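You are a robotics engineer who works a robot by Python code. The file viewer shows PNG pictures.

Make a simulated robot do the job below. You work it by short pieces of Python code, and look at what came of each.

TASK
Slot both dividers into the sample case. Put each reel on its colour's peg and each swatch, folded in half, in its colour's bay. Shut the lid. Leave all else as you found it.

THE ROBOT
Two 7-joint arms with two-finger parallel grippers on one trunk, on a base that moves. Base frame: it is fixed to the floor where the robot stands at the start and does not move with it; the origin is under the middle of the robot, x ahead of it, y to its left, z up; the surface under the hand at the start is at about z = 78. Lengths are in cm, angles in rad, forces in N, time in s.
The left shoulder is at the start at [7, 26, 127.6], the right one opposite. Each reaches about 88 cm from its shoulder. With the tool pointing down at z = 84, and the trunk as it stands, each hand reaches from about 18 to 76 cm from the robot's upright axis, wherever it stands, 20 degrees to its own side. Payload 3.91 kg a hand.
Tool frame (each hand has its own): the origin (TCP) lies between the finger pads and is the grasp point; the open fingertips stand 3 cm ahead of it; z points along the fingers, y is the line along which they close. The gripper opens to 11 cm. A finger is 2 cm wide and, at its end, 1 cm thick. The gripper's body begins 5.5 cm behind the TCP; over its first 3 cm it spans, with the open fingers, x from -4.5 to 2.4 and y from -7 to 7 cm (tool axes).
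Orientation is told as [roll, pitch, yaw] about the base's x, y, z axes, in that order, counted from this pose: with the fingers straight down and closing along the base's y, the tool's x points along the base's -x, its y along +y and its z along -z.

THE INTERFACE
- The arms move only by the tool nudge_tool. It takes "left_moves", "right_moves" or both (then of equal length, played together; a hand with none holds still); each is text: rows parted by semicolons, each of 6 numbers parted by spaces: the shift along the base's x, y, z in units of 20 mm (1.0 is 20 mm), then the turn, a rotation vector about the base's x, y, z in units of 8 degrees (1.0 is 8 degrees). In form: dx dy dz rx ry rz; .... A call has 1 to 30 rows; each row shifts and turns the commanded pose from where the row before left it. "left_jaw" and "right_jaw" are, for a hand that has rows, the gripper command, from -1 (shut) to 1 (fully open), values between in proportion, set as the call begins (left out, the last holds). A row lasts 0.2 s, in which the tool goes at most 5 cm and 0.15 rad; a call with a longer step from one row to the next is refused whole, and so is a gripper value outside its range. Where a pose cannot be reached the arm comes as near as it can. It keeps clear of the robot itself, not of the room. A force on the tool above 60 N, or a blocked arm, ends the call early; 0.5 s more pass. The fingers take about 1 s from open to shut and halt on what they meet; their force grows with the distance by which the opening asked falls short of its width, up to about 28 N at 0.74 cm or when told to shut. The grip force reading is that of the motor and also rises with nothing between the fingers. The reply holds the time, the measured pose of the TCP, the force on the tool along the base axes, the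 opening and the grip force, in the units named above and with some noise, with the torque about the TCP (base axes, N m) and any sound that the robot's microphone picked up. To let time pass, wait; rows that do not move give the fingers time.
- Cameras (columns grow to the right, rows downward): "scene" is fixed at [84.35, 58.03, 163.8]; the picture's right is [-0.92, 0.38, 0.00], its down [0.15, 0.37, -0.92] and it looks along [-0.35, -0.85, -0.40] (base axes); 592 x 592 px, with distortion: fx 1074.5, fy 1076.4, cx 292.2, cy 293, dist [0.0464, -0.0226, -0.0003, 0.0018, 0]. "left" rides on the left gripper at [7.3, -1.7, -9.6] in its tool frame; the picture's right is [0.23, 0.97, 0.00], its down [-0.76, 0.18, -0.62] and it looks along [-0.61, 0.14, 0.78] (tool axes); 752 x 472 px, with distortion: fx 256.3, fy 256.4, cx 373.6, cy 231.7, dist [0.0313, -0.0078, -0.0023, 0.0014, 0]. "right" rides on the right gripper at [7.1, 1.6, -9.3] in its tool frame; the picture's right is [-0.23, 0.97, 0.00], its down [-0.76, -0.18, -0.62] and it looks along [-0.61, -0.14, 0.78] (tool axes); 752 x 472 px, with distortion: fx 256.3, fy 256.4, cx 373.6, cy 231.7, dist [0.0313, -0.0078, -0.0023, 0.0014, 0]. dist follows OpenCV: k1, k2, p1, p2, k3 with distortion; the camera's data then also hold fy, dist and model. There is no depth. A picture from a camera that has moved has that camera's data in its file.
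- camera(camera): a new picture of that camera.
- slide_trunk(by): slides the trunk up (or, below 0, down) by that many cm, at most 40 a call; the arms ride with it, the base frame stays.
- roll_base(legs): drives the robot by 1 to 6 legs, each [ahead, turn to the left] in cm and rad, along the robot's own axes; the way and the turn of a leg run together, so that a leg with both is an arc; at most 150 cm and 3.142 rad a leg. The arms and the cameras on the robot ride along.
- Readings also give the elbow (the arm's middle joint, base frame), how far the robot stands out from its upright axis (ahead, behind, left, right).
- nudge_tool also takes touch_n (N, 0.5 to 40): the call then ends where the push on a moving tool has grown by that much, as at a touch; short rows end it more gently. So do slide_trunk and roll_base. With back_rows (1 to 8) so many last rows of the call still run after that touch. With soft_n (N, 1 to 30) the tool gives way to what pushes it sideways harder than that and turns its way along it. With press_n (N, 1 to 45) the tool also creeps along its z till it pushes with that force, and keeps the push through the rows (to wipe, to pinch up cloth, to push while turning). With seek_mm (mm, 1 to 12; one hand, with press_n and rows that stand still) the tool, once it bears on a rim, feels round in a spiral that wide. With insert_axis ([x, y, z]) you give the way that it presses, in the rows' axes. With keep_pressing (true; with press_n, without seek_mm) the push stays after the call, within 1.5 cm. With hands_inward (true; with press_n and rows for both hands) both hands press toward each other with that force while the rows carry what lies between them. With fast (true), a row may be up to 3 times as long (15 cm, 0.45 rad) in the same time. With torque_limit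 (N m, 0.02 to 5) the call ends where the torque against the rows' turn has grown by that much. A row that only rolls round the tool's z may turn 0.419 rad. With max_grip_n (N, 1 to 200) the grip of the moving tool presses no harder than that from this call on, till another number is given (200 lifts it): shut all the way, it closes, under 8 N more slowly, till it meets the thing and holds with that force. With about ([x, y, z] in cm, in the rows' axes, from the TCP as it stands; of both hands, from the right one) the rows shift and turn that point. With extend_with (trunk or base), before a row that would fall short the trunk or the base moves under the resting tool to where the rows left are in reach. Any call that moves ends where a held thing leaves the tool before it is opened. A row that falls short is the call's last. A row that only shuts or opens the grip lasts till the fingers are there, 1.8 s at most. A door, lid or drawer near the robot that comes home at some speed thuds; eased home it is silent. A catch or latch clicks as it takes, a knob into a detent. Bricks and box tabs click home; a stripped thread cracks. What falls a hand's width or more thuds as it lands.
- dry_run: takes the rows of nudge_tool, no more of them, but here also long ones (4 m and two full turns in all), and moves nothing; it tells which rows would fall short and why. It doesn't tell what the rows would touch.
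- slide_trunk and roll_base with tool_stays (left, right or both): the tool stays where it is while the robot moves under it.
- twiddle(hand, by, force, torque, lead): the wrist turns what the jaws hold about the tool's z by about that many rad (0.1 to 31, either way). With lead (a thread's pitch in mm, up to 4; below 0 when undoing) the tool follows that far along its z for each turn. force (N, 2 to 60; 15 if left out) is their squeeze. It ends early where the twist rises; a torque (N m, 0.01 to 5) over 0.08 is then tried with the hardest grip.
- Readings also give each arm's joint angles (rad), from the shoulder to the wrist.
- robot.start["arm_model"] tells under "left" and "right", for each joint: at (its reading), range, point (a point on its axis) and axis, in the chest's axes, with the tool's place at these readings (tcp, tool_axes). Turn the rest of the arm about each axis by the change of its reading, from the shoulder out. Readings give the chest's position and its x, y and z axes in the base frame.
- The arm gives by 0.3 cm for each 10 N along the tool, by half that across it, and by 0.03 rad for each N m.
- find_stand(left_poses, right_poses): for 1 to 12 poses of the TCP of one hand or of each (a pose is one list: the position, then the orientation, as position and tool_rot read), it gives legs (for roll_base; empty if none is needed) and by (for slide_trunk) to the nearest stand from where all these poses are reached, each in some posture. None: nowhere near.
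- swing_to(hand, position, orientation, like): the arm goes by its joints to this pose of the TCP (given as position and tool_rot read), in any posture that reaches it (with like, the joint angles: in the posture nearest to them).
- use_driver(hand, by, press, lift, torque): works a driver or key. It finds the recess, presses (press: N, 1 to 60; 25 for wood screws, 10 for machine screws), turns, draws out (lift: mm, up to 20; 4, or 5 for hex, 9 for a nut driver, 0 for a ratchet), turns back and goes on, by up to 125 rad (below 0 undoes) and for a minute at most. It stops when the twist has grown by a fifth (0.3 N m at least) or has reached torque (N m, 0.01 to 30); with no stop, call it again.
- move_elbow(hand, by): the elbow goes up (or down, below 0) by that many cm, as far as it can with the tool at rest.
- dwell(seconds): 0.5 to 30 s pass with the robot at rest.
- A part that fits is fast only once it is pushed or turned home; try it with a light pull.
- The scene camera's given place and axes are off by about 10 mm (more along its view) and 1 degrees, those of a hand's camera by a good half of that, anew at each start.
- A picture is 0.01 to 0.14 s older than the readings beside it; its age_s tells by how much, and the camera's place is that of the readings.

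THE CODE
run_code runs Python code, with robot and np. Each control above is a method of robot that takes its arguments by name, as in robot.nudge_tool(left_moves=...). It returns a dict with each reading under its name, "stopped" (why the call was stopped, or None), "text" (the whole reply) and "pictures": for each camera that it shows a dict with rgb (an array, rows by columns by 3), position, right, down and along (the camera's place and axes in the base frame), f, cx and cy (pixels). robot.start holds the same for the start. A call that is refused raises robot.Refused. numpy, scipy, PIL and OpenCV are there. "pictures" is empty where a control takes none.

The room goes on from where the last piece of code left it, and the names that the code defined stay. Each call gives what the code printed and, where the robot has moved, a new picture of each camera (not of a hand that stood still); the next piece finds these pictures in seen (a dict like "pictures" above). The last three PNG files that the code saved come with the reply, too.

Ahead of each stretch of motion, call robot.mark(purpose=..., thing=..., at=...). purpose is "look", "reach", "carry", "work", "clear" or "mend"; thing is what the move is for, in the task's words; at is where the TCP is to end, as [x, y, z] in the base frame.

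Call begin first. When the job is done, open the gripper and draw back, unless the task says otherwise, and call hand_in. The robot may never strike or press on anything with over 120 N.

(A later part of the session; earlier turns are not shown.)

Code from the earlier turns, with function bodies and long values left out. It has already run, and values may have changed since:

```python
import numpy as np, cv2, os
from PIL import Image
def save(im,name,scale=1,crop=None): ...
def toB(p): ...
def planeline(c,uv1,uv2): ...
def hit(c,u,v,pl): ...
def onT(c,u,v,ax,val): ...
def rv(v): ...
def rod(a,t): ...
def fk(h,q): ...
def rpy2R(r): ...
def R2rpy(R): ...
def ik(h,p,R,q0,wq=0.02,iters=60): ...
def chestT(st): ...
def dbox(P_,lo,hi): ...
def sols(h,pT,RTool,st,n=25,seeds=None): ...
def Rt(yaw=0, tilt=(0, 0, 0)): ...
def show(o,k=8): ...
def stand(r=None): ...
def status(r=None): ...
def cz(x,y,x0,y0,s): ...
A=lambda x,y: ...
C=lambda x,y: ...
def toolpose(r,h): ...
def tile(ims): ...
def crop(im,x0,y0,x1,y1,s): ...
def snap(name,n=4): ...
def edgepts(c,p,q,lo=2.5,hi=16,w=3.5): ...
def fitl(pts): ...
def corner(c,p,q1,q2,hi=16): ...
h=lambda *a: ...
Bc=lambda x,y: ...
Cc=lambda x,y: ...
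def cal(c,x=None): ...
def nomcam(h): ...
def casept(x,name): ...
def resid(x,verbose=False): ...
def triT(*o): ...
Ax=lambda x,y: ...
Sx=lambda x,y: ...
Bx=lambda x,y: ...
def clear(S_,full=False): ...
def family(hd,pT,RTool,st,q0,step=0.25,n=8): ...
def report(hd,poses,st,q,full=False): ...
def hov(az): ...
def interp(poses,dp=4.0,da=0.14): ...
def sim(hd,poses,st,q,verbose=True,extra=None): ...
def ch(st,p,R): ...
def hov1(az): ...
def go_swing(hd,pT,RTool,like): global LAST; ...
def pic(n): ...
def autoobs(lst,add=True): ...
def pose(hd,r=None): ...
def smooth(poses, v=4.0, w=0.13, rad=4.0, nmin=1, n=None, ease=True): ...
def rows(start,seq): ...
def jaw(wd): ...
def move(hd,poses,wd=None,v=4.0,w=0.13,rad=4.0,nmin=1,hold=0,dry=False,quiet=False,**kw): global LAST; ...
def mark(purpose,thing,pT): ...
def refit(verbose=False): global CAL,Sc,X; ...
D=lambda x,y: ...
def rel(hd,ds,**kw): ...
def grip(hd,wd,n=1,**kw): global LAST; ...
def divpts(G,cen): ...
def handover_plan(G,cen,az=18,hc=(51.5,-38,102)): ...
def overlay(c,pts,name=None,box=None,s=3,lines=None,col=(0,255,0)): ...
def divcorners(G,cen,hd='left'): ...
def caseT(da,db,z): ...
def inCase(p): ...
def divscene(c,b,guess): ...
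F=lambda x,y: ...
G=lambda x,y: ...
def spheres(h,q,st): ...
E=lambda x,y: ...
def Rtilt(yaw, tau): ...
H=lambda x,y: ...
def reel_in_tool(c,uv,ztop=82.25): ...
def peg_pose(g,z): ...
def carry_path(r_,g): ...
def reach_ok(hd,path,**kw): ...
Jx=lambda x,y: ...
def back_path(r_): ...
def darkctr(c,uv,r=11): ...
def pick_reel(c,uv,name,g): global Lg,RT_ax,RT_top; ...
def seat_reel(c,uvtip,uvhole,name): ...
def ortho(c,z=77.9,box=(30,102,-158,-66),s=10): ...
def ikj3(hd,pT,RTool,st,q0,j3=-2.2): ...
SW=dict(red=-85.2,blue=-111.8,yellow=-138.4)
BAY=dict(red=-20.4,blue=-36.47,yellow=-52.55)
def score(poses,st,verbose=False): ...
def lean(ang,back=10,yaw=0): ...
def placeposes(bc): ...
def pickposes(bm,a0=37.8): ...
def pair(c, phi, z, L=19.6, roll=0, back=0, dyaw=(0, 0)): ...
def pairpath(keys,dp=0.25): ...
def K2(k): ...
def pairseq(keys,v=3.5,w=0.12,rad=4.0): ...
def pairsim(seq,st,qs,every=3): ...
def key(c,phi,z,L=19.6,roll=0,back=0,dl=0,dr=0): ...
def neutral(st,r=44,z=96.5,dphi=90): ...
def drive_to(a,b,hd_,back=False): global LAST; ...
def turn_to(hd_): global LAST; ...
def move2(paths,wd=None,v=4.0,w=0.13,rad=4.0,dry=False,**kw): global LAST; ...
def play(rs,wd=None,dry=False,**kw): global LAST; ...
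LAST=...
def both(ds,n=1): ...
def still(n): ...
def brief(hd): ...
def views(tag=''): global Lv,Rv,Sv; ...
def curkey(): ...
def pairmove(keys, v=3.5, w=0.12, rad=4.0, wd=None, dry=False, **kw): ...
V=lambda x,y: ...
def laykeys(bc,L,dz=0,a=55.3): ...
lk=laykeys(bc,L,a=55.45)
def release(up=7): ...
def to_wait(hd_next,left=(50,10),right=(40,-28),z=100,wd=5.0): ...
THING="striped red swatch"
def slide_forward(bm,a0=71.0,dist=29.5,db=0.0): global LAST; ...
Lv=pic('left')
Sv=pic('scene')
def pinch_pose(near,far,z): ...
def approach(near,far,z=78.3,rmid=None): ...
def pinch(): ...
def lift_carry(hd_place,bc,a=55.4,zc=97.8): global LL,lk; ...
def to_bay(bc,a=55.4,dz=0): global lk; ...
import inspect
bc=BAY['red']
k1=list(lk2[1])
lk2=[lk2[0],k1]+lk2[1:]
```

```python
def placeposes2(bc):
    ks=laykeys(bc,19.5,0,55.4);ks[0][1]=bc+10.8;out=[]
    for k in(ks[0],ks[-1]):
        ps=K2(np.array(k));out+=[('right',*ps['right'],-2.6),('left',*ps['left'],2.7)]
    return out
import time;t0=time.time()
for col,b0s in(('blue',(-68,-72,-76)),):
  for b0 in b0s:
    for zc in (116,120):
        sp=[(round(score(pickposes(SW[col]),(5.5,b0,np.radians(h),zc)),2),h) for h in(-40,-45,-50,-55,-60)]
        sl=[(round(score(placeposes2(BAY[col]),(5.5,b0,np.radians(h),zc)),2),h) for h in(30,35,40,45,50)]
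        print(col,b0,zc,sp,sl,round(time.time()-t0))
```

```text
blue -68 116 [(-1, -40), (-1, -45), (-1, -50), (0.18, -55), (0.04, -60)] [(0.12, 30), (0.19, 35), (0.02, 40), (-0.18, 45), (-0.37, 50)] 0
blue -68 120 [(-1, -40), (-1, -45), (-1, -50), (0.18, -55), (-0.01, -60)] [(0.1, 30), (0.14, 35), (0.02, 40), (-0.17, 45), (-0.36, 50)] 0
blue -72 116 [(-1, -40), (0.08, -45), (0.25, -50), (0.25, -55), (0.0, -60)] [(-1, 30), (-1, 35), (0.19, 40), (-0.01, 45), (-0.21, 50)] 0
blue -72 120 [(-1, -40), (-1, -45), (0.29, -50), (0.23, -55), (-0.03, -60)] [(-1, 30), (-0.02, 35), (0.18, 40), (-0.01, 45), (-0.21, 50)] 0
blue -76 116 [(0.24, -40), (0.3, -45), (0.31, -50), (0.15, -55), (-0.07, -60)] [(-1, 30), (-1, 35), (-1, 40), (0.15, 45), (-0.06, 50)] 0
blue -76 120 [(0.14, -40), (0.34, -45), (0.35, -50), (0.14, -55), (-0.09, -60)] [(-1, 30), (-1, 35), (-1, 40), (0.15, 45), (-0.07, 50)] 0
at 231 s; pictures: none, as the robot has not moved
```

```python
def arcpts(s,legs,n=12):
    s=np.array(s,float);out=[s.copy()]
    for L,dt in legs:
        for i in range(n):
            h=s[2]+dt/n/2;s=s+[L/n*np.cos(h),L/n*np.sin(h),dt/n,0];out.append(s.copy())
    return out
def arclegs(s,a,b,hd_,hm):
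    h0,h1,h2=s[2],np.radians(hm),np.radians(hd_)
    e1=arcpts([0,0,h0,0],[[1,h1-h0]],50)[-1][:2];e2=arcpts([0,0,h1,0],[[1,h2-h1]],50)[-1][:2]
    L=np.linalg.solve(np.c_[e1,e2],[a-s[0],b-s[1]]);return [[float(L[0]),float(h1-h0)],[float(L[1]),float(h2-h1)]]
def arccheck(s,legs,qs):
    worst={}
    for st in arcpts(s,legs):
        for hd in qs:
            for n,v in clear(spheres(hd,np.array(qs[hd]),st),True).items():
                if v[0]<worst.get((hd,n),(99,))[0]:worst[(hd,n)]=(*v,round(np.degrees(st[2])))
    P=np.array(arcpts(s,legs));print('legs',legs,'amax',P[:,0].max().round(1),'amin',P[:,0].min().round(1),'end',P[-1],worst)
st=(5.0,-72,np.radians(39),121.5)
q0={hd:LAST[hd+'_joint angles'] for hd in('left','right')}
kn=neutral(st,z=97.8);ps=K2(np.array(kn));Rc,tc=chestT(st)
qn={'left':ikj3('left',*ps['left'],st,[1.7,0.2,-2.2,1.4,-0.9,0.2,1.3])[0],'right':ikj3('right',*ps['right'],st,[1.7,0.2,-2.2,1.4,-0.9,0.2,-1.3])[0]};print(qn)
ks=laykeys(BAY['blue'],19.5,0,55.4);ks[0][1]=BAY['blue']+10.5;ks[1][1]=BAY['blue']+10.5
pairsim(pairseq([kn,ks[0]])+pairseq(ks,v=1.5,rad=1.5),st,qn,4)
print(score(pickposes(SW['blue']),(5.0,-72,np.radians(-52),120),True))
print(arclegs(stand(),5.0,-72,-52,10),arclegs(stand(),5.0,-72,-52,0),arclegs(stand(),5.0,-72,-52,-10))
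```

```text
{'left': array([ 2.16,  0.15, -2.2 ,  2.07, -0.85,  0.29,  1.84]), 'right': array([ 2.16,  0.15, -2.2 ,  2.07, -0.85,  0.29, -1.31])}
0 [ 40.02 -43.37 131.6   97.72]  ok [ 2.16  0.15 -2.21  2.06 -0.85  0.27  1.87] ok [ 2.16  0.14 -2.21  2.02 -0.85  0.29 -1.38] 4.6
4 [ 46.49 -36.05 151.87  97.12]  ok [ 2.13  0.11 -2.24  1.95 -0.92  0.14  2.15] ok [ 2.09  0.05 -2.33  1.64 -0.76  0.28 -1.92] 4.6
8 [ 53.19 -28.47 172.88  96.5 ]  ok [ 2.07 -0.06 -2.3   1.67 -1.04  0.15  2.4 ] ok [ 1.92 -0.04 -2.44  1.12 -0.53  0.43 -2.41] 4.6
12 [ 55.4  -26.   179.8   94.29]  ok [ 1.99 -0.15 -2.35  1.51 -1.08  0.16  2.46] ok [ 1.79 -0.09 -2.49  0.85 -0.42  0.54 -2.55] 4.6
16 [ 55.4  -30.31 179.8   90.84]  ok [ 1.93 -0.23 -2.33  1.52 -1.1   0.12  2.56] ok [ 1.81  0.02 -2.48  1.08 -0.39  0.37 -2.56] 4.6
20 [ 55.4  -34.74 179.8   87.25]  ok [ 1.85 -0.31 -2.33  1.5  -1.11  0.09  2.64] ok [ 1.79  0.11 -2.49  1.25 -0.36  0.24 -2.58] 4.6
24 [ 55.4  -38.53 179.8   82.8 ]  ok [ 1.75 -0.37 -2.34  1.44 -1.09  0.06  2.68] ok [ 1.74  0.16 -2.53  1.31 -0.33  0.17 -2.61] 4.6
27 [ 55.4  -40.57 179.8   79.9 ]  ok [ 1.69 -0.34 -2.33  1.41 -1.01  0.05  2.65] ok [ 1.7   0.12 -2.55  1.25 -0.41  0.23 -2.62] 4.6
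{('right', 'lid'): (1.9, 16, 27), ('left', 'case'): (2.7, 15, 27), ('right', 'case'): (2.7, 15, 27)} arm-arm 4.6
    left (60.099999999999994, -111.8, 80.9) [ 1.54  0.11 -2.2   0.87 -1.04  0.37  0.2 ] 0.42 [ 54.48 -90.18 116.97] {}
    right (40.5, -111.8, 80.9) [ 1.6  -0.23 -2.2   1.18 -0.98  0.25 -1.  ] 0.35 [  19.86 -115.33  119.14] {}
    left (60.099999999999994, -111.8, 96) [ 1.84  0.16 -2.2   1.08 -1.17  0.5   0.27] 0.3 [ 55.35 -88.31 128.29] {}
    right (40.5, -111.8, 96) [ 1.97 -0.2  -2.2   1.4  -0.92  0.5  -0.84] 0.4 [  17.93 -114.36  132.61] {}
0.29985820884865566
[[-25.19617448155953, -0.4813952330079413], [20.60306305434678, -1.0821041362364843]] [[-25.070063513526488, -0.6559281582073743], [21.63804114719346, -0.9075712110370514]] [[-24.811972016622686, -0.8304610834068072], [22.535683615922867, -0.7330382858376184]]
at 231 s; pictures: none, as the robot has not moved
```

```python
THING="plain blue swatch"
def arc_to(a,b,hd_,hm,lim=2.0):
    global LAST
    s=stand();legs=arclegs(s,a,b,hd_,hm);qs={hd:LAST[hd+'_joint angles'] for hd in('left','right')}
    arccheck(s,legs,qs)
    assert min(clear(spheres(hd,np.array(qs[hd]),st))[0] for st in arcpts(s,legs) for hd in qs)>lim
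    LAST=robot.roll_base(legs=legs);s=stand();print('stand',s[0],s[1],np.degrees(s[2]),s[3],LAST['stopped'])
mark("reach",THING,(60.1,-112,81.3))
to_wait(-52)
arc_to(5.0,-72,-52,5)
status()
views()
Image.fromarray(np.hstack([np.asarray(ortho(c,77.95,(32,98,-130,-94),13)) for c in(Lv,Rv,Sv)])).save('a.png')
```

```text
worst {}
worst {'wshelf': (5.7, 6, 1), 'lid': (4.9, 16, 0)}
left t 234.2 T [ 43.17 -16.45  99.9 ] z [ 0.  0. -1.] F [ 0.14 -0.37  1.  ] w 4.98 g 0.1 q [ 2.    0.18 -2.11  1.82 -1.04  0.3   0.94] elb [ 24.39  -5.46 136.7 ] (21.0, 'case', 17)  []
right t 234.2 T [ 58.29 -52.68  99.89] z [-0.  0. -1.] F [ 0.13 -0.06 -0.2 ] w 4.98 g 0.0 q [ 2.09  0.72 -2.16  2.34 -1.14  0.12 -0.94] elb [ 66.46 -72.97 135.8 ] (5.1, 'wshelf', 6)  
legs [[-25.158352764264098, -0.5687573502016562], [21.136075357161126, -0.9948376736367679]] amax 9.5 amin -13.6 end [  5.   -72.    -0.91 122.44] {('right', 'wshelf'): (5.1, 6, 38)}
stand 5.205192087841805 -71.6496683546314 -50.84336764705883 122.44 None
t 239.1 stopped None stand [  5.21 -71.65 -50.84 122.44]
left T [  44.55 -104.22   99.97] z [ 0.  0. -1.] y [ 0.02 -1.    0.  ] F [-0.44  0.05  0.5 ] w 4.98 g 0.1 
    q [ 2.    0.18 -2.1   1.82 -1.04  0.3   0.94] elb [ 55.09 -85.04 136.7 ] (16.4, 'wshelf', 6)
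right T [   8.76 -120.32   99.93] z [ 0.01  0.01 -1.  ] y [ 0.02 -1.   -0.  ] F [-0.32 -0.01 -0.3 ] w 4.98 g 0.0 
    q [ 2.09  0.72 -2.16  2.34 -1.14  0.12 -0.95] elb [ -11.39 -128.98  135.7 ] (18.0, 'wall', 6)
at 239 s; pictures: scene, right, left, a.png
```

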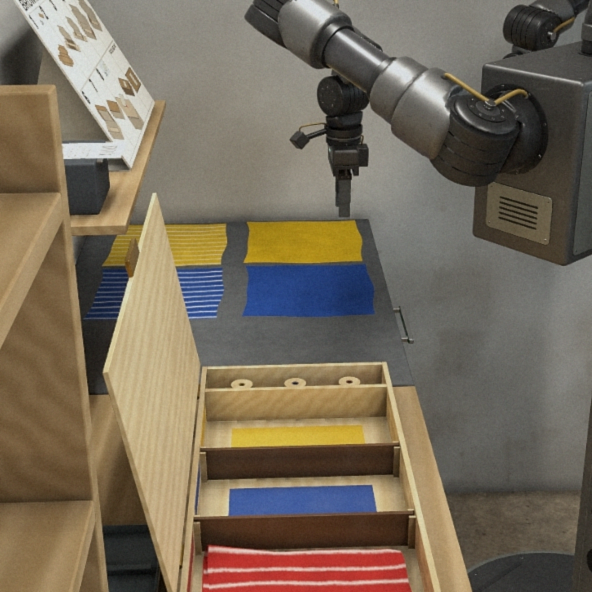

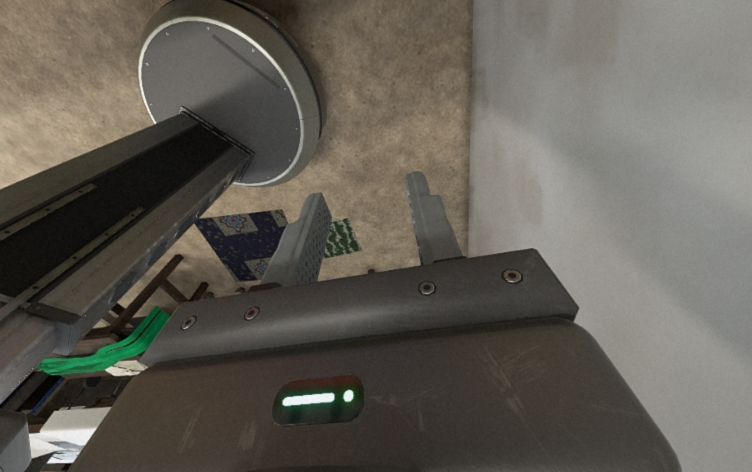

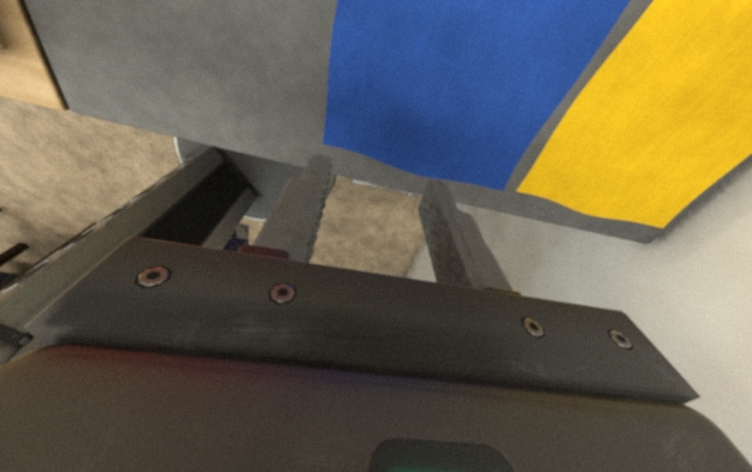

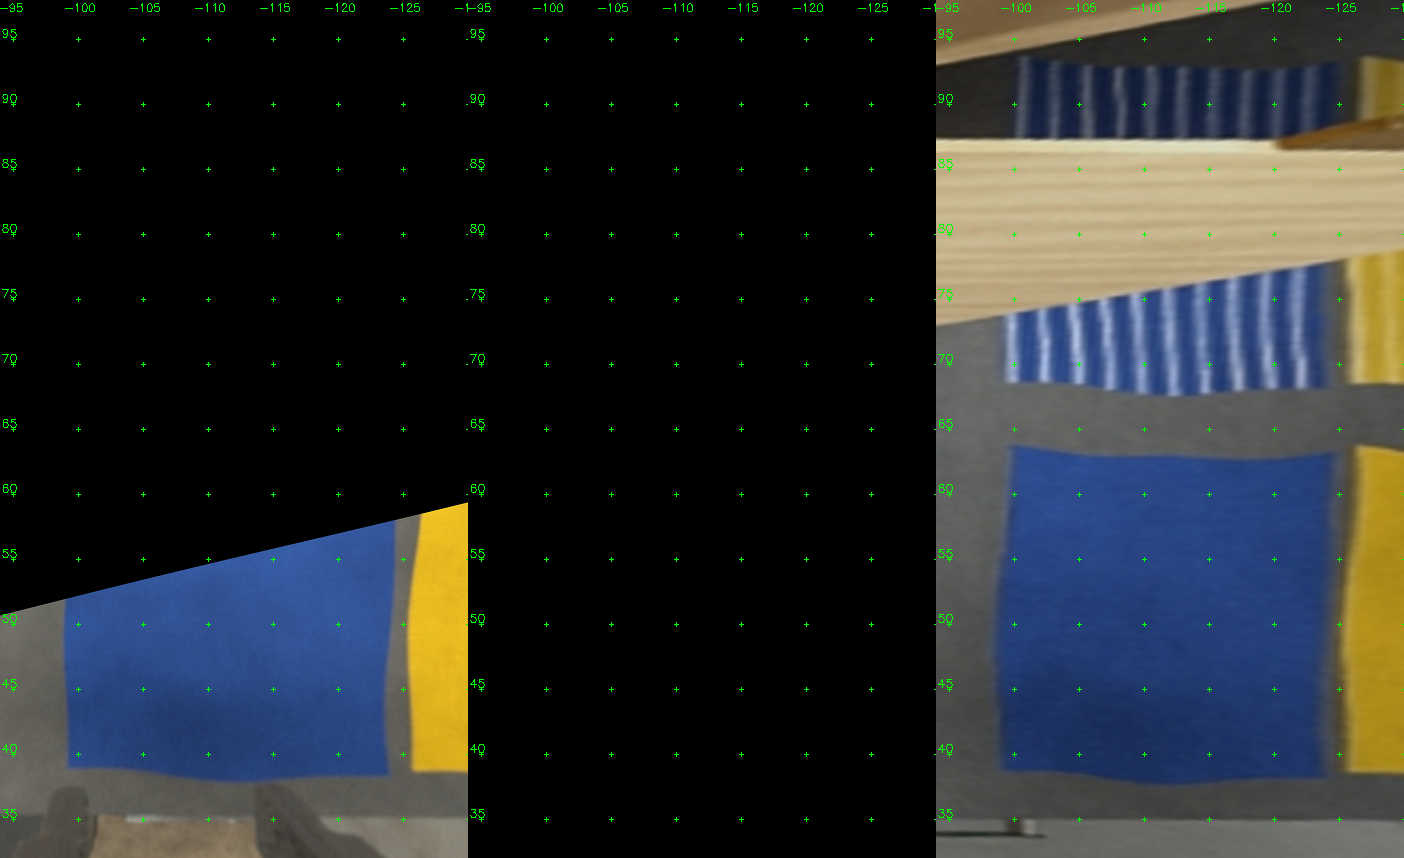

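```python
approach((40.6,-111.5),(60.2,-112.15))
views()
Image.fromarray(np.hstack([np.asarray(ortho(c,77.95,(32,72,-130,-94),15)) for c in(Lv,Rv)])).save('a.png')
```

```text
left t 242.1 T [  60.23 -112.07   81.32] z [-0. -0. -1.] F [-0.27 -0.42  0.9 ] w 4.98 g 0.1 q [ 1.48  0.02 -2.25  0.71 -1.01  0.43  0.13] elb [ 52.3  -90.69 117.2 ] (8.7, 'table', 15)  []
right t 242.1 T [  40.58 -111.47   81.31] z [-0.    0.01 -1.  ] F [ 0.04 -0.09 -0.4 ] w 4.98 g 0.1 q [ 1.53 -0.19 -2.15  1.15 -1.03  0.19 -1.02] elb [  20.12 -115.62  119.2 ] (8.6, 'table', 17)
at 242 s; pictures: scene, right, left, a.png
```

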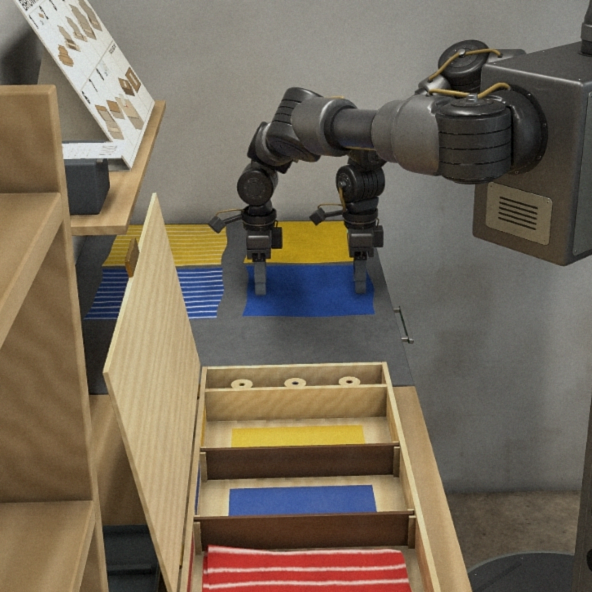

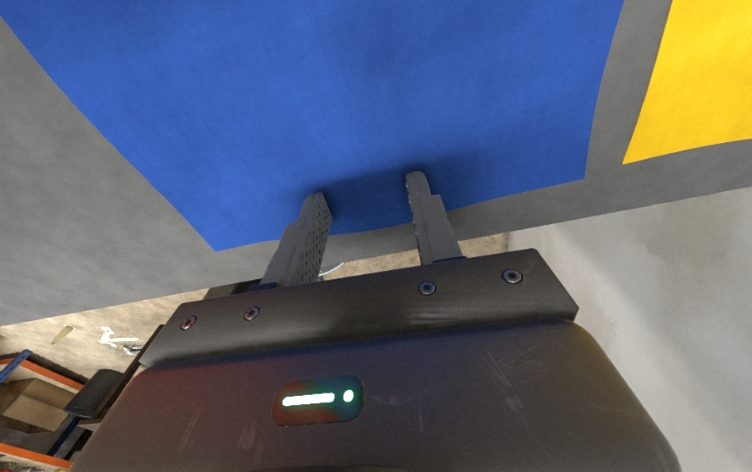

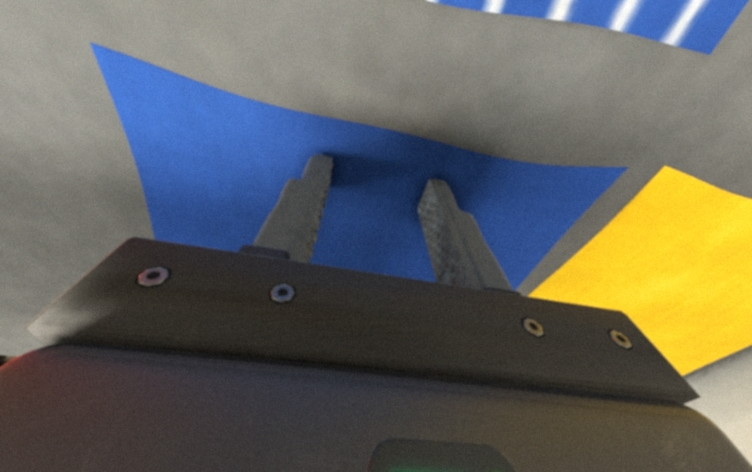

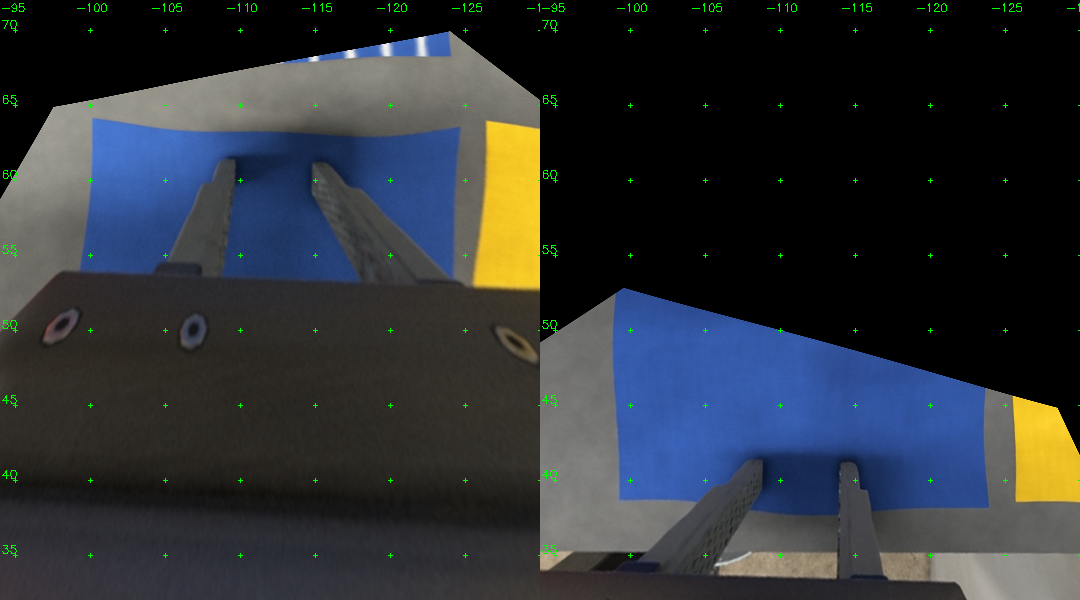

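```python
def lift_carry(hd_place,bc,a=55.4,zc=97.8,turn=True):
    global LL,lk
    c,phi,L=curkey();LL=min(L,19.6)-0.08;print('L',L)
    k0=key(c[:2],phi,c[2],L);k1=key(c[:2],phi,92.5,LL);kn=neutral(stand(),z=zc);kn[4]=LL
    mark("carry",THING,(45.5,bc-4.9,83))
    pairmove([k0,k1,kn],v=3.2)
    assert LAST['left_grip_width']>0.08 and LAST['right_grip_width']>0.08
    if turn:turn_to(hd_place)
pinch()
assert LAST['left_grip_width']>0.08 and LAST['right_grip_width']>0.08
lift_carry(39,BAY['blue'])
to_bay(BAY['blue'],55.4,0)
```

```text
left t 243.2 T [  60.19 -112.11   81.09] z [-0. -0. -1.] F [ 0.44 -0.05  5.2 ] w 4.98 g 0.1 q [ 1.48  0.02 -2.26  0.69 -1.01  0.44  0.13] elb [ 52.15 -90.85 116.9 ] (8.3, 'table', 15)  []
right t 243.2 T [  40.6  -111.52   81.1 ] z [ 0.  0. -1.] F [-1.08  0.02  5.3 ] w 4.98 g 0.1 q [ 1.52 -0.2  -2.15  1.15 -1.02  0.18 -1.02] elb [  20.18 -115.49  119.  ] (8.4, 'table', 17)  
left t 248.5 T [  60.16 -112.13   81.08] z [ 0. -0. -1.] F [ 0.74 -1.11  3.8 ] w 0.2 g 8.2 q [ 1.48  0.01 -2.26  0.69 -1.01  0.44  0.13] elb [ 51.96 -90.92 116.8 ] (8.3, 'table', 15)  []
right t 248.5 T [  40.6  -111.44   81.09] z [-0.  0. -1.] F [-1.47  1.91  6.9 ] w 0.18 g 27.4 q [ 1.52 -0.2  -2.15  1.14 -1.02  0.18 -1.02] elb [  20.18 -115.49  119.  ] (8.4, 'table', 17)  
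L 19.5789535430275
left t 251.5 T [ 40.59 -99.55 100.54] z [ 0.   -0.01 -1.  ] F [-0.68 -0.47  0.3 ] w 0.2 g 8.3 q [ 1.92  0.25 -1.88  2.05 -1.22  0.19  1.78] elb [ 57.27 -84.01 134.3 ] (14.2, 'wshelf', 6)  []
right t 251.5 T [  25.37 -111.9   100.51] z [-0.    0.01 -1.  ] F [ 0.25  0.2  -0.1 ] w 0.18 g 28.2 q [ 1.97  0.23 -1.95  2.05 -1.14  0.22 -1.35] elb [   6.98 -124.42  135.8 ] (22.7, 'wall', 6)  
stand 5.17690234426545 -71.48935712480522 38.83774582872702 122.45 None
left t 259.6 T [ 45.5  -28.76  99.06] z [ 0.06  0.42 -0.91] F [ 0.67 -0.92  0.6 ] w 0.2 g 7.9 q [ 1.94 -0.1  -2.17  1.52 -1.27  0.09  2.43] elb [ 25.91 -29.67 134.3 ] (18.1, 'case', 15)  []
right t 259.6 T [ 64.99 -28.82  99.04] z [ 0.05  0.42 -0.9 ] F [-0.35  0.08 -0.5 ] w 0.18 g 28.3 q [ 1.78  0.02 -2.21  0.93 -0.69  0.4  -2.77] elb [ 54.79 -62.4  128.5 ] (4.6, 'lid', 16)
at 260 s; pictures: scene, right, left, a.png
```

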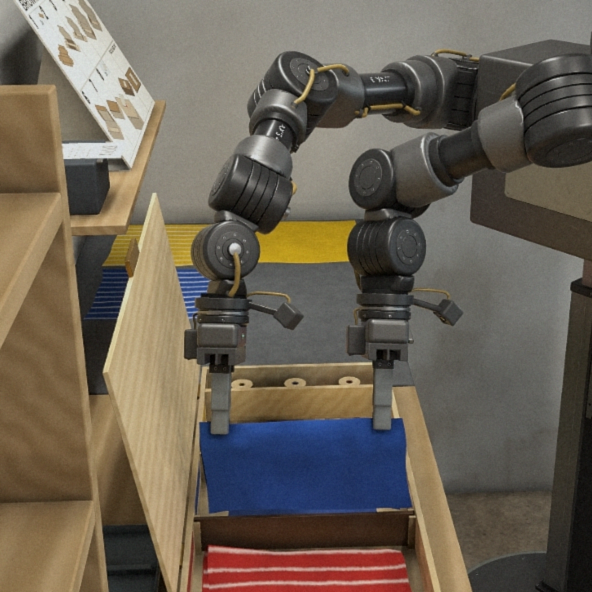

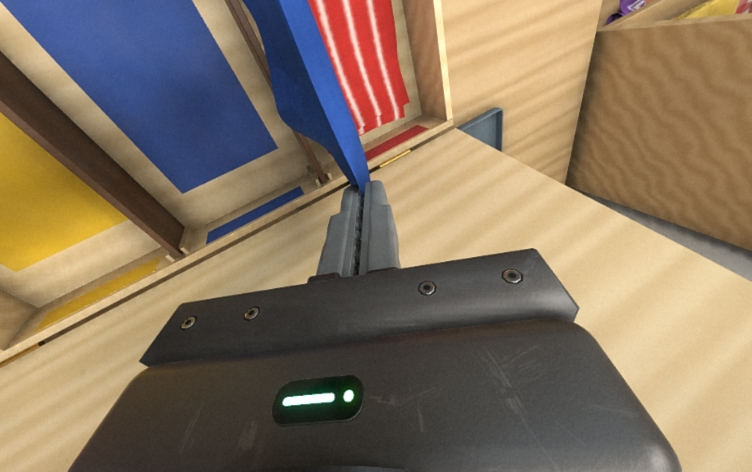

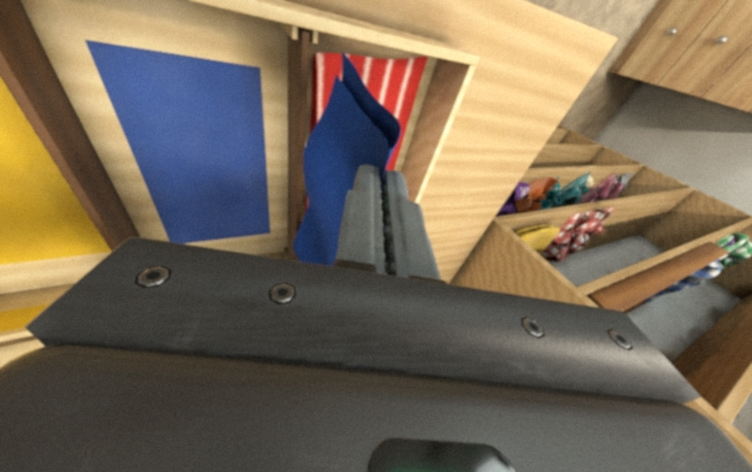

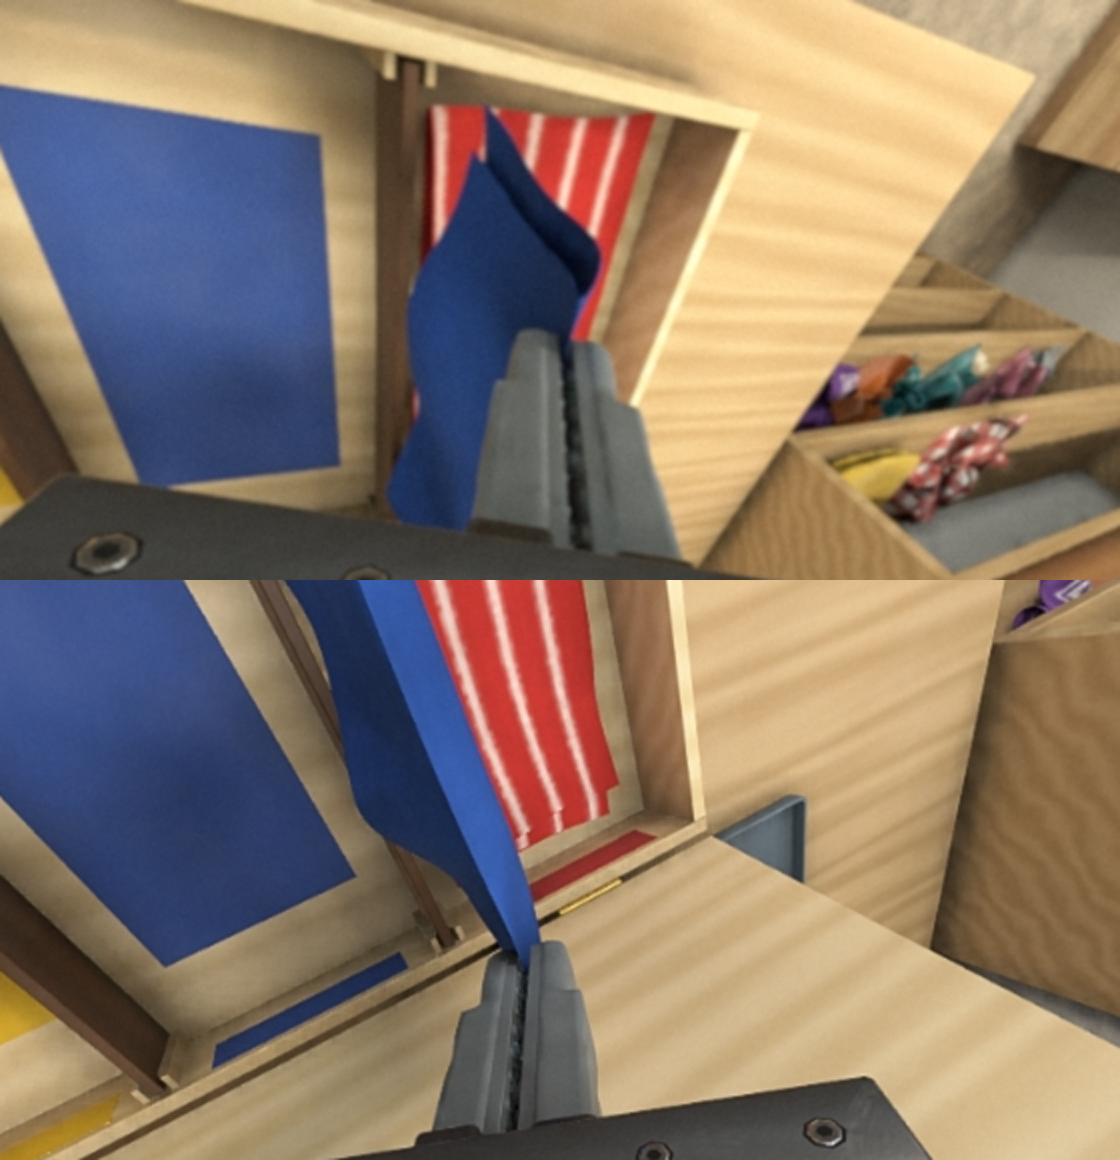

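```python
bc=BAY['blue']
lk2=[list(k) for k in lk]
k1=list(lk2[1]);k1[1]=bc+10.8;k1[3]=95.9
lk2[1][1]=bc+10.6
lk2=[lk2[0],k1]+lk2[1:]
mark("carry",THING,(45.5,bc-4.9,83))
pairmove(lk2,v=1.5,rad=1.25)
views();Image.fromarray(np.vstack([crop(Lv['rgb'],100,0,660,330,2),crop(Rv['rgb'],100,0,660,330,2)])).save('a.png')
```

```text
left t 264.4 T [ 45.51 -41.35  82.79] z [ 0.05  0.28 -0.96] F [ 0.43 -0.58  0.6 ] w 0.2 g 8.0 q [ 1.57 -0.28 -2.15  1.36 -1.21 -0.08  2.55] elb [ 30.09 -34.51 120.6 ] (2.7, 'case', 15)  []
right t 264.4 T [ 65.01 -41.51  82.82] z [ 0.06  0.28 -0.96] F [-0.23  0.34 -0.4 ] w 0.18 g 27.2 q [ 1.61  0.21 -2.3   1.23 -0.62  0.14 -2.8 ] elb [ 59.64 -68.16 121.7 ] (2.0, 'lid', 16)
at 264 s; pictures: scene, right, left, a.png
```

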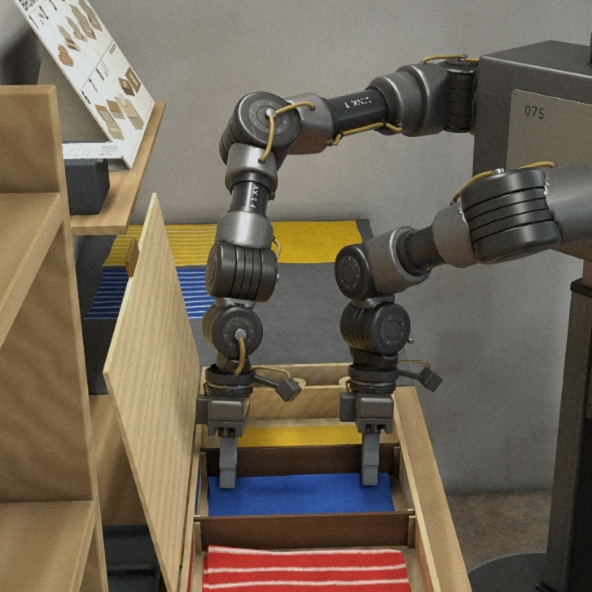

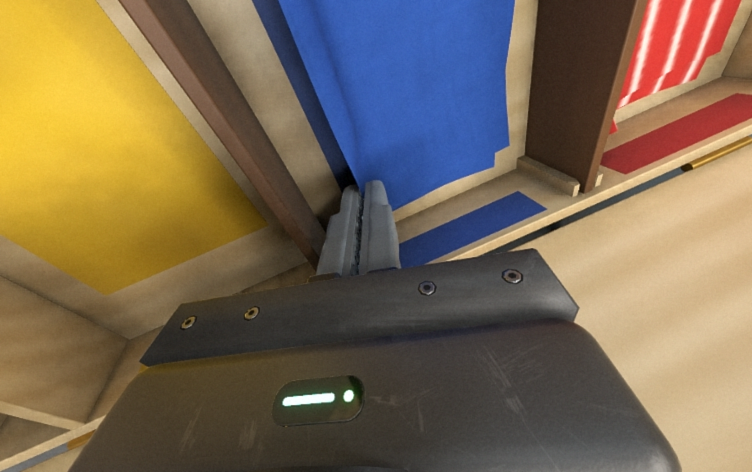

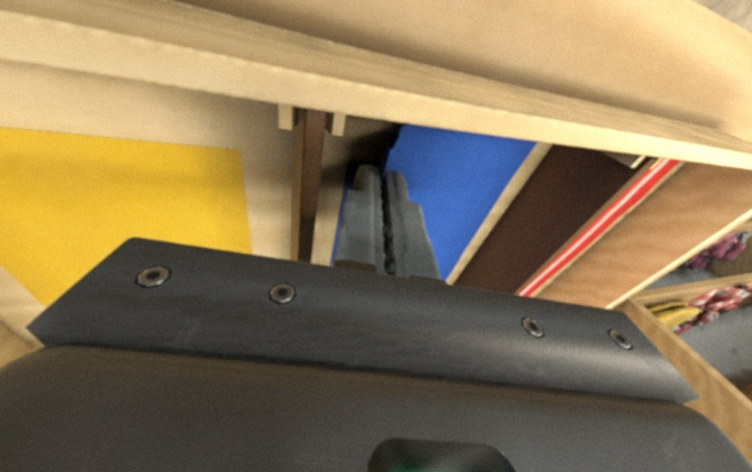

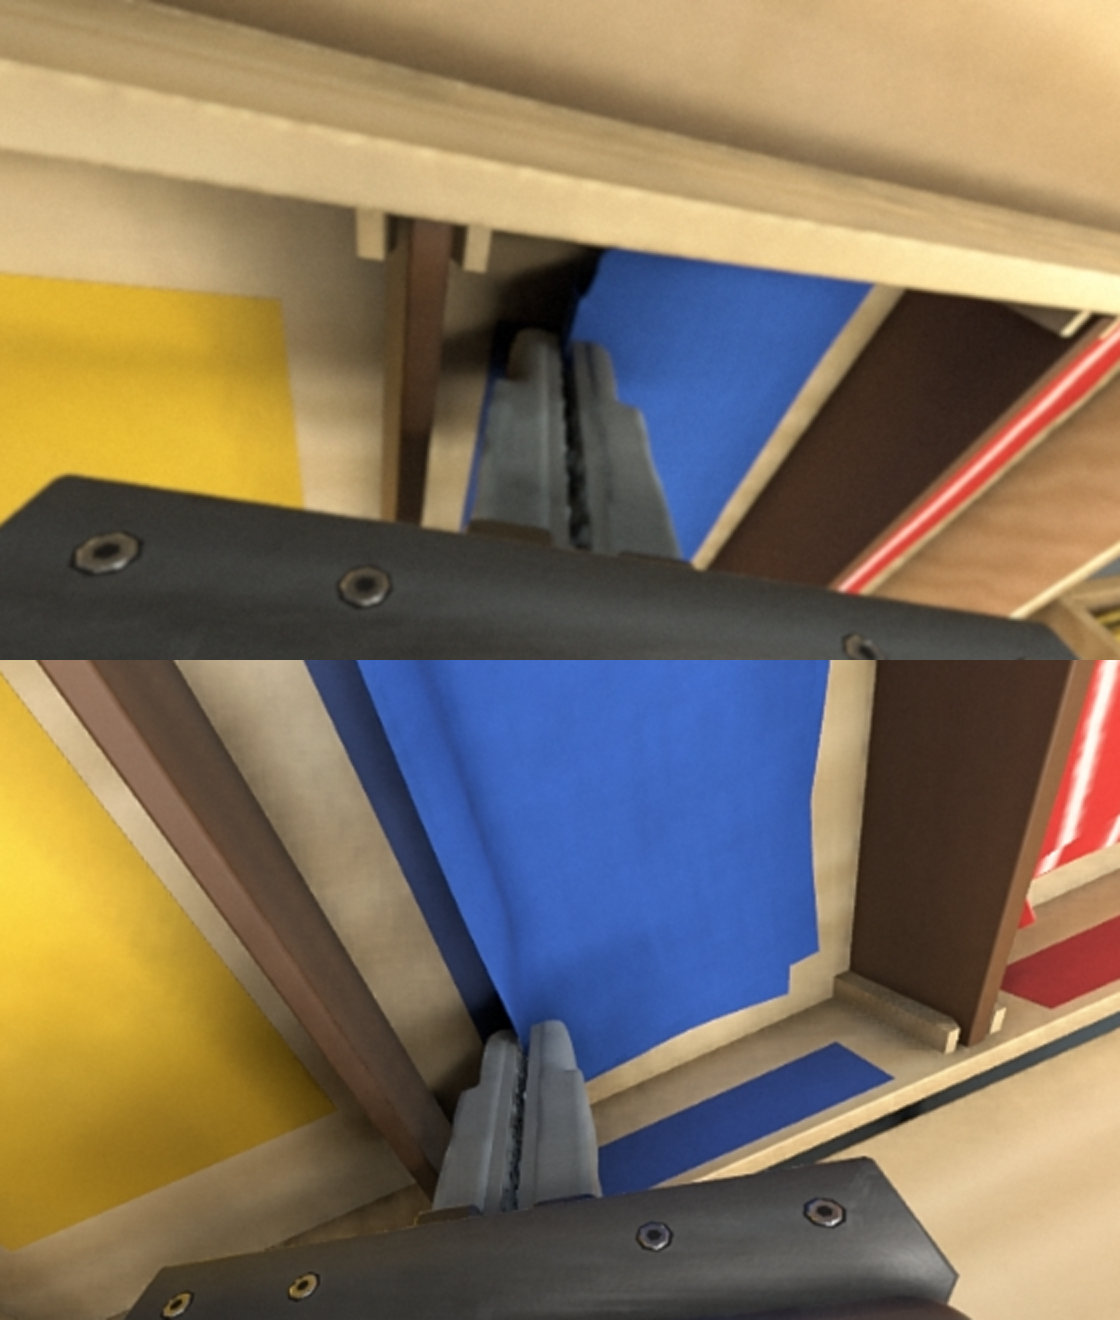

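```python
release(8)
views()
Image.fromarray(np.hstack([np.asarray(ortho(c,78.7,(38,72,-48,-24),22)) for c in(Lv,Rv)])).save('a.png')
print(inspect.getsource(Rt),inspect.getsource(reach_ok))
s=stand()
for h in(-50,-54,-58):
  for zc in(117,120):
    st=(s[0],s[1],np.radians(h),zc);o=[]
    for tl in(0,8,14,20):
        R=rv(np.radians(tl)*np.array([-0.6,-0.8,0]))@Rt(180)
        tip=np.array([70.5,-111.8,78.1]);q,m=ikj3('left',tip-3*R[:,2],R,st,[1.5,0.1,-2.2,0.9,-1,0.3,0.2]);o.append((tl,round(m,2),round(q[3],2)))
        tip=np.array([41,-111.8,78.1]);q,m=ikj3('left',tip-3*R[:,2],R,st,[1.5,0.1,-2.2,0.9,-1,0.3,0.2]);o.append((round(m,2)))
    print(h,zc,o,round(score(pickposes(-111.8,39),st),2),R[:,2])
```

```text
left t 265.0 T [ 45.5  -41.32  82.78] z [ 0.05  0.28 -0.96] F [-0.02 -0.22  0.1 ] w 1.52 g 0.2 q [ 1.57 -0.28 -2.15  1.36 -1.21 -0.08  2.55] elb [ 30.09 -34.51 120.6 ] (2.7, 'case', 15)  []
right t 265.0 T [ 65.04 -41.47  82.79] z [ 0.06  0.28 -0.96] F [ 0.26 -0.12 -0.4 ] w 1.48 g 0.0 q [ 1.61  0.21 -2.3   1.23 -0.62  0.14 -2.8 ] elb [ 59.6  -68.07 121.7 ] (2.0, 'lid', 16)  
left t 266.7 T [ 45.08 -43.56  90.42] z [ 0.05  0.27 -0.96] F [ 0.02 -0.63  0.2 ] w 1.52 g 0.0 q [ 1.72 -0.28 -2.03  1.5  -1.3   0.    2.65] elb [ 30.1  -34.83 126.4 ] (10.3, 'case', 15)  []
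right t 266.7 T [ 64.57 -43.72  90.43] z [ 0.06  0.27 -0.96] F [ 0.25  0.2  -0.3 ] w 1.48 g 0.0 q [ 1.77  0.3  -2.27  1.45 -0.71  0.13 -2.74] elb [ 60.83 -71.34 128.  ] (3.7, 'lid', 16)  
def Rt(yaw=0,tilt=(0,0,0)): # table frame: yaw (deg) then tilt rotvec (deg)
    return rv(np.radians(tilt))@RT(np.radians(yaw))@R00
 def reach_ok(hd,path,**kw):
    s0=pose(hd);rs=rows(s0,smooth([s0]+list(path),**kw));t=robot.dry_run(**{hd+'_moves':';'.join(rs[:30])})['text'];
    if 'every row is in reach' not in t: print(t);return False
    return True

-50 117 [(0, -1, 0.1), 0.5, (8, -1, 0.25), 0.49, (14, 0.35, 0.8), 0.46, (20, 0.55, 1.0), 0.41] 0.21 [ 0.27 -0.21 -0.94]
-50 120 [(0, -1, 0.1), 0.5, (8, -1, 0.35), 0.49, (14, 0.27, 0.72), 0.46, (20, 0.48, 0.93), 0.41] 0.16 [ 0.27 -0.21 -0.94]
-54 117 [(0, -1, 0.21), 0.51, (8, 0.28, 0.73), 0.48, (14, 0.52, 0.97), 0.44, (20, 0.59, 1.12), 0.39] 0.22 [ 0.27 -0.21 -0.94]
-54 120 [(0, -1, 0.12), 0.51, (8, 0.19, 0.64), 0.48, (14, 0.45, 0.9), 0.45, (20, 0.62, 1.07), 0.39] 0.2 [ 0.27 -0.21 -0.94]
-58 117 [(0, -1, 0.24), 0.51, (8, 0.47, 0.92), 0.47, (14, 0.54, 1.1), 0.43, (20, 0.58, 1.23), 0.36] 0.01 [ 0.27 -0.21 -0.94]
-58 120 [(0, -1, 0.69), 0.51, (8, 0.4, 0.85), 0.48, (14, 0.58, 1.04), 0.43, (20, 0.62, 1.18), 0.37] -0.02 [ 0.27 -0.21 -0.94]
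at 267 s; pictures: scene, right, left, a.png
```

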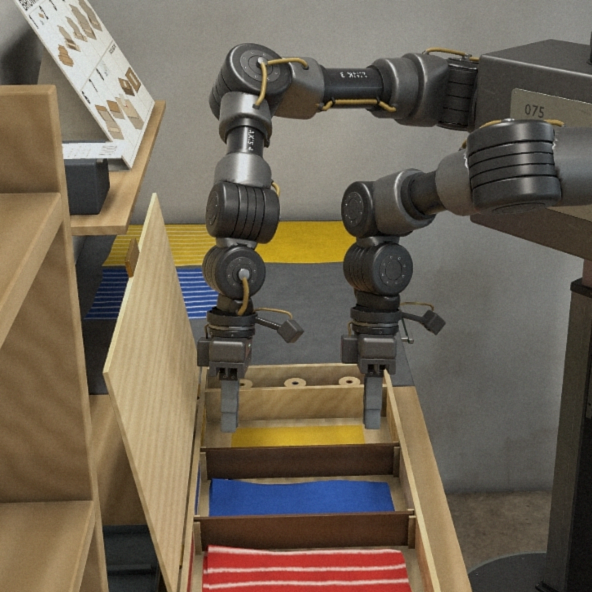

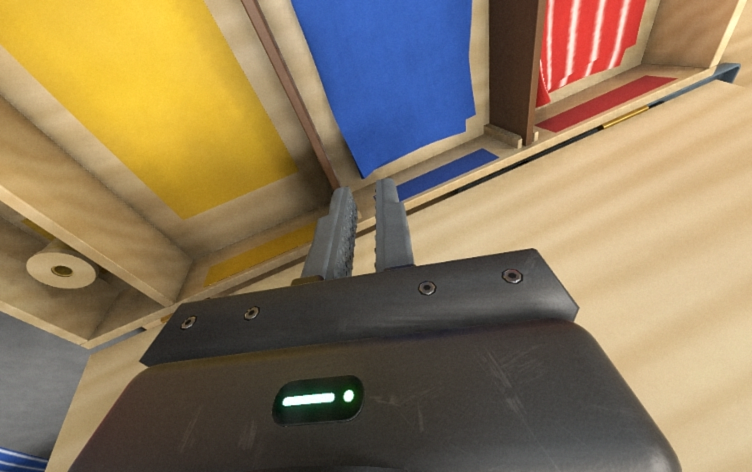

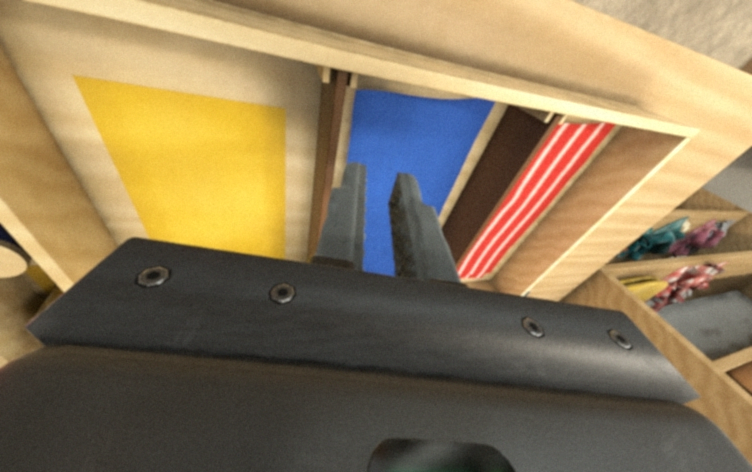

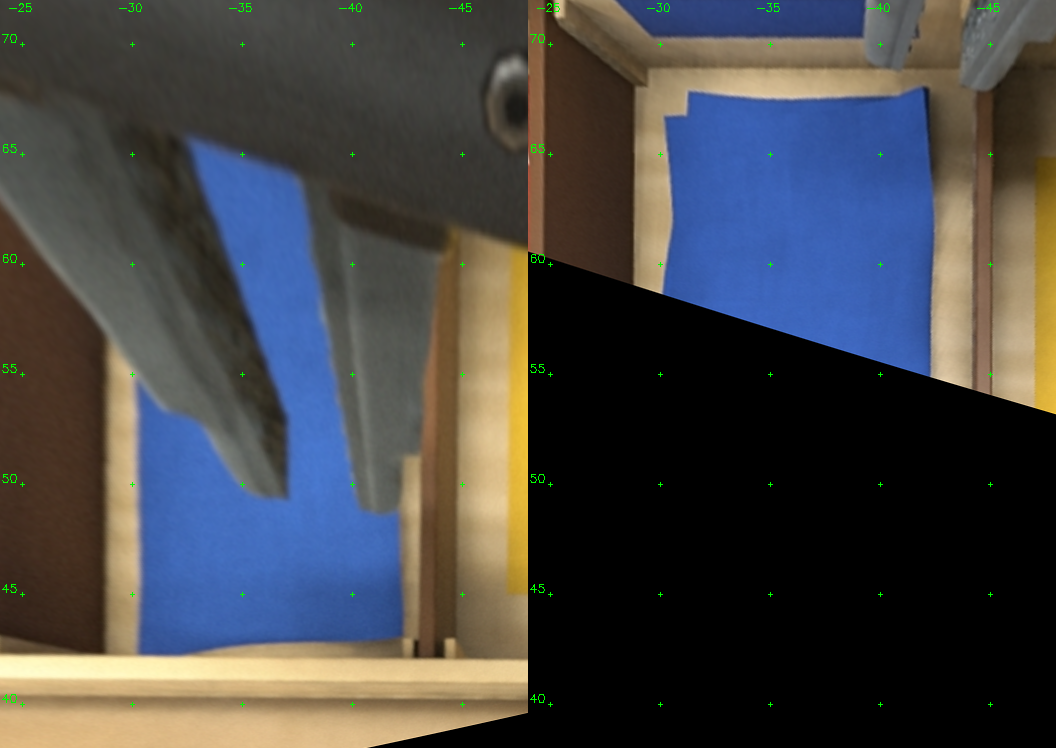

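```python
THING="striped blue swatch"
mark("reach",THING,(70,-111.8,81.2))
to_wait(-54.5)
s=stand();qs={hd:LAST[hd+'_joint angles'] for hd in('left','right')};arccheck(s,[[0,np.radians(-55.5)-s[2]]],qs)
assert min(clear(spheres(hd,np.array(qs[hd]),st))[0] for st in arcpts(s,[[0,np.radians(-55.5)-s[2]]]) for hd in qs)>2.5
turn_to(-55)
views()
Image.fromarray(np.hstack([np.asarray(ortho(c,77.95,(32,98,-130,-94),13)) for c in(Lv,Sv)])).save('a.png')
def Rp(deg): return rv([0,-np.radians(deg),0])@Rt(180)
R=Rp(17);tip=np.array([70.9,-111.7,78.5]);p=tip-3*R[:,2]
path=[(p+[-7,0,7.6],R),(p+[0,0,3.1],R),(p,R)]
print(R[:,2],reach_ok('left',path));sim('left',[pose('left')]+path+[(p-[29.5,0,0],R)],(*stand()[:3],120),LAST['left_joint angles'])
```

```text
worst {}
worst {'lid': (5.1, 16, 0)}
left t 269.8 T [ 37.8  -32.33 100.01] z [ 0.    0.01 -1.  ] F [ 0.05 -0.41  0.4 ] w 5.0 g 0.0 q [ 2.01  0.17 -2.13  1.83 -1.01  0.3   1.  ] elb [ 18.85 -21.97 137.2 ] (21.1, 'case', 17)  []
right t 269.8 T [ 53.85 -68.21  99.94] z [ 0.  0. -1.] F [ 0.33 -0.3  -0.4 ] w 4.98 g 0.0 q [ 2.1   0.71 -2.19  2.34 -1.12  0.11 -0.99] elb [ 62.2  -88.03 136.4 ] (9.3, 'wshelf', 6)  
legs [[0, -1.6465042736208333]] amax 5.1 amin 5.1 end [  5.14 -71.5   -0.97 122.5 ] {}
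stand 5.1301078075392255 -71.50697164530901 -55.72815473075315 122.5 None
[ 0.29  0.   -0.96] True
[  63.02 -111.7    88.97] ok [ 1.82  0.15 -2.47  1.25 -0.96  0.23  0.53] elb [ 54.45 -91.32 126.89] {}
[  70.02 -111.7    84.47] ok [ 1.67  0.15 -2.55  0.94 -0.88  0.32  0.34] elb [ 55.21 -91.48 121.17] {}
[  70.02 -111.7    81.37] ok [ 1.6   0.14 -2.55  0.86 -0.86  0.31  0.33] elb [ 54.75 -91.85 118.39] {'table': (7.9, 16)}
[  40.52 -111.7    81.37] ok [ 1.65 -0.14 -2.26  1.44 -1.14 -0.    1.  ] elb [ 45.14 -97.66 120.98] {'table': (7.9, 16)}
worst {'table': (7.9, 16, 2)}
at 275 s; pictures: scene, right, left, a.png
```

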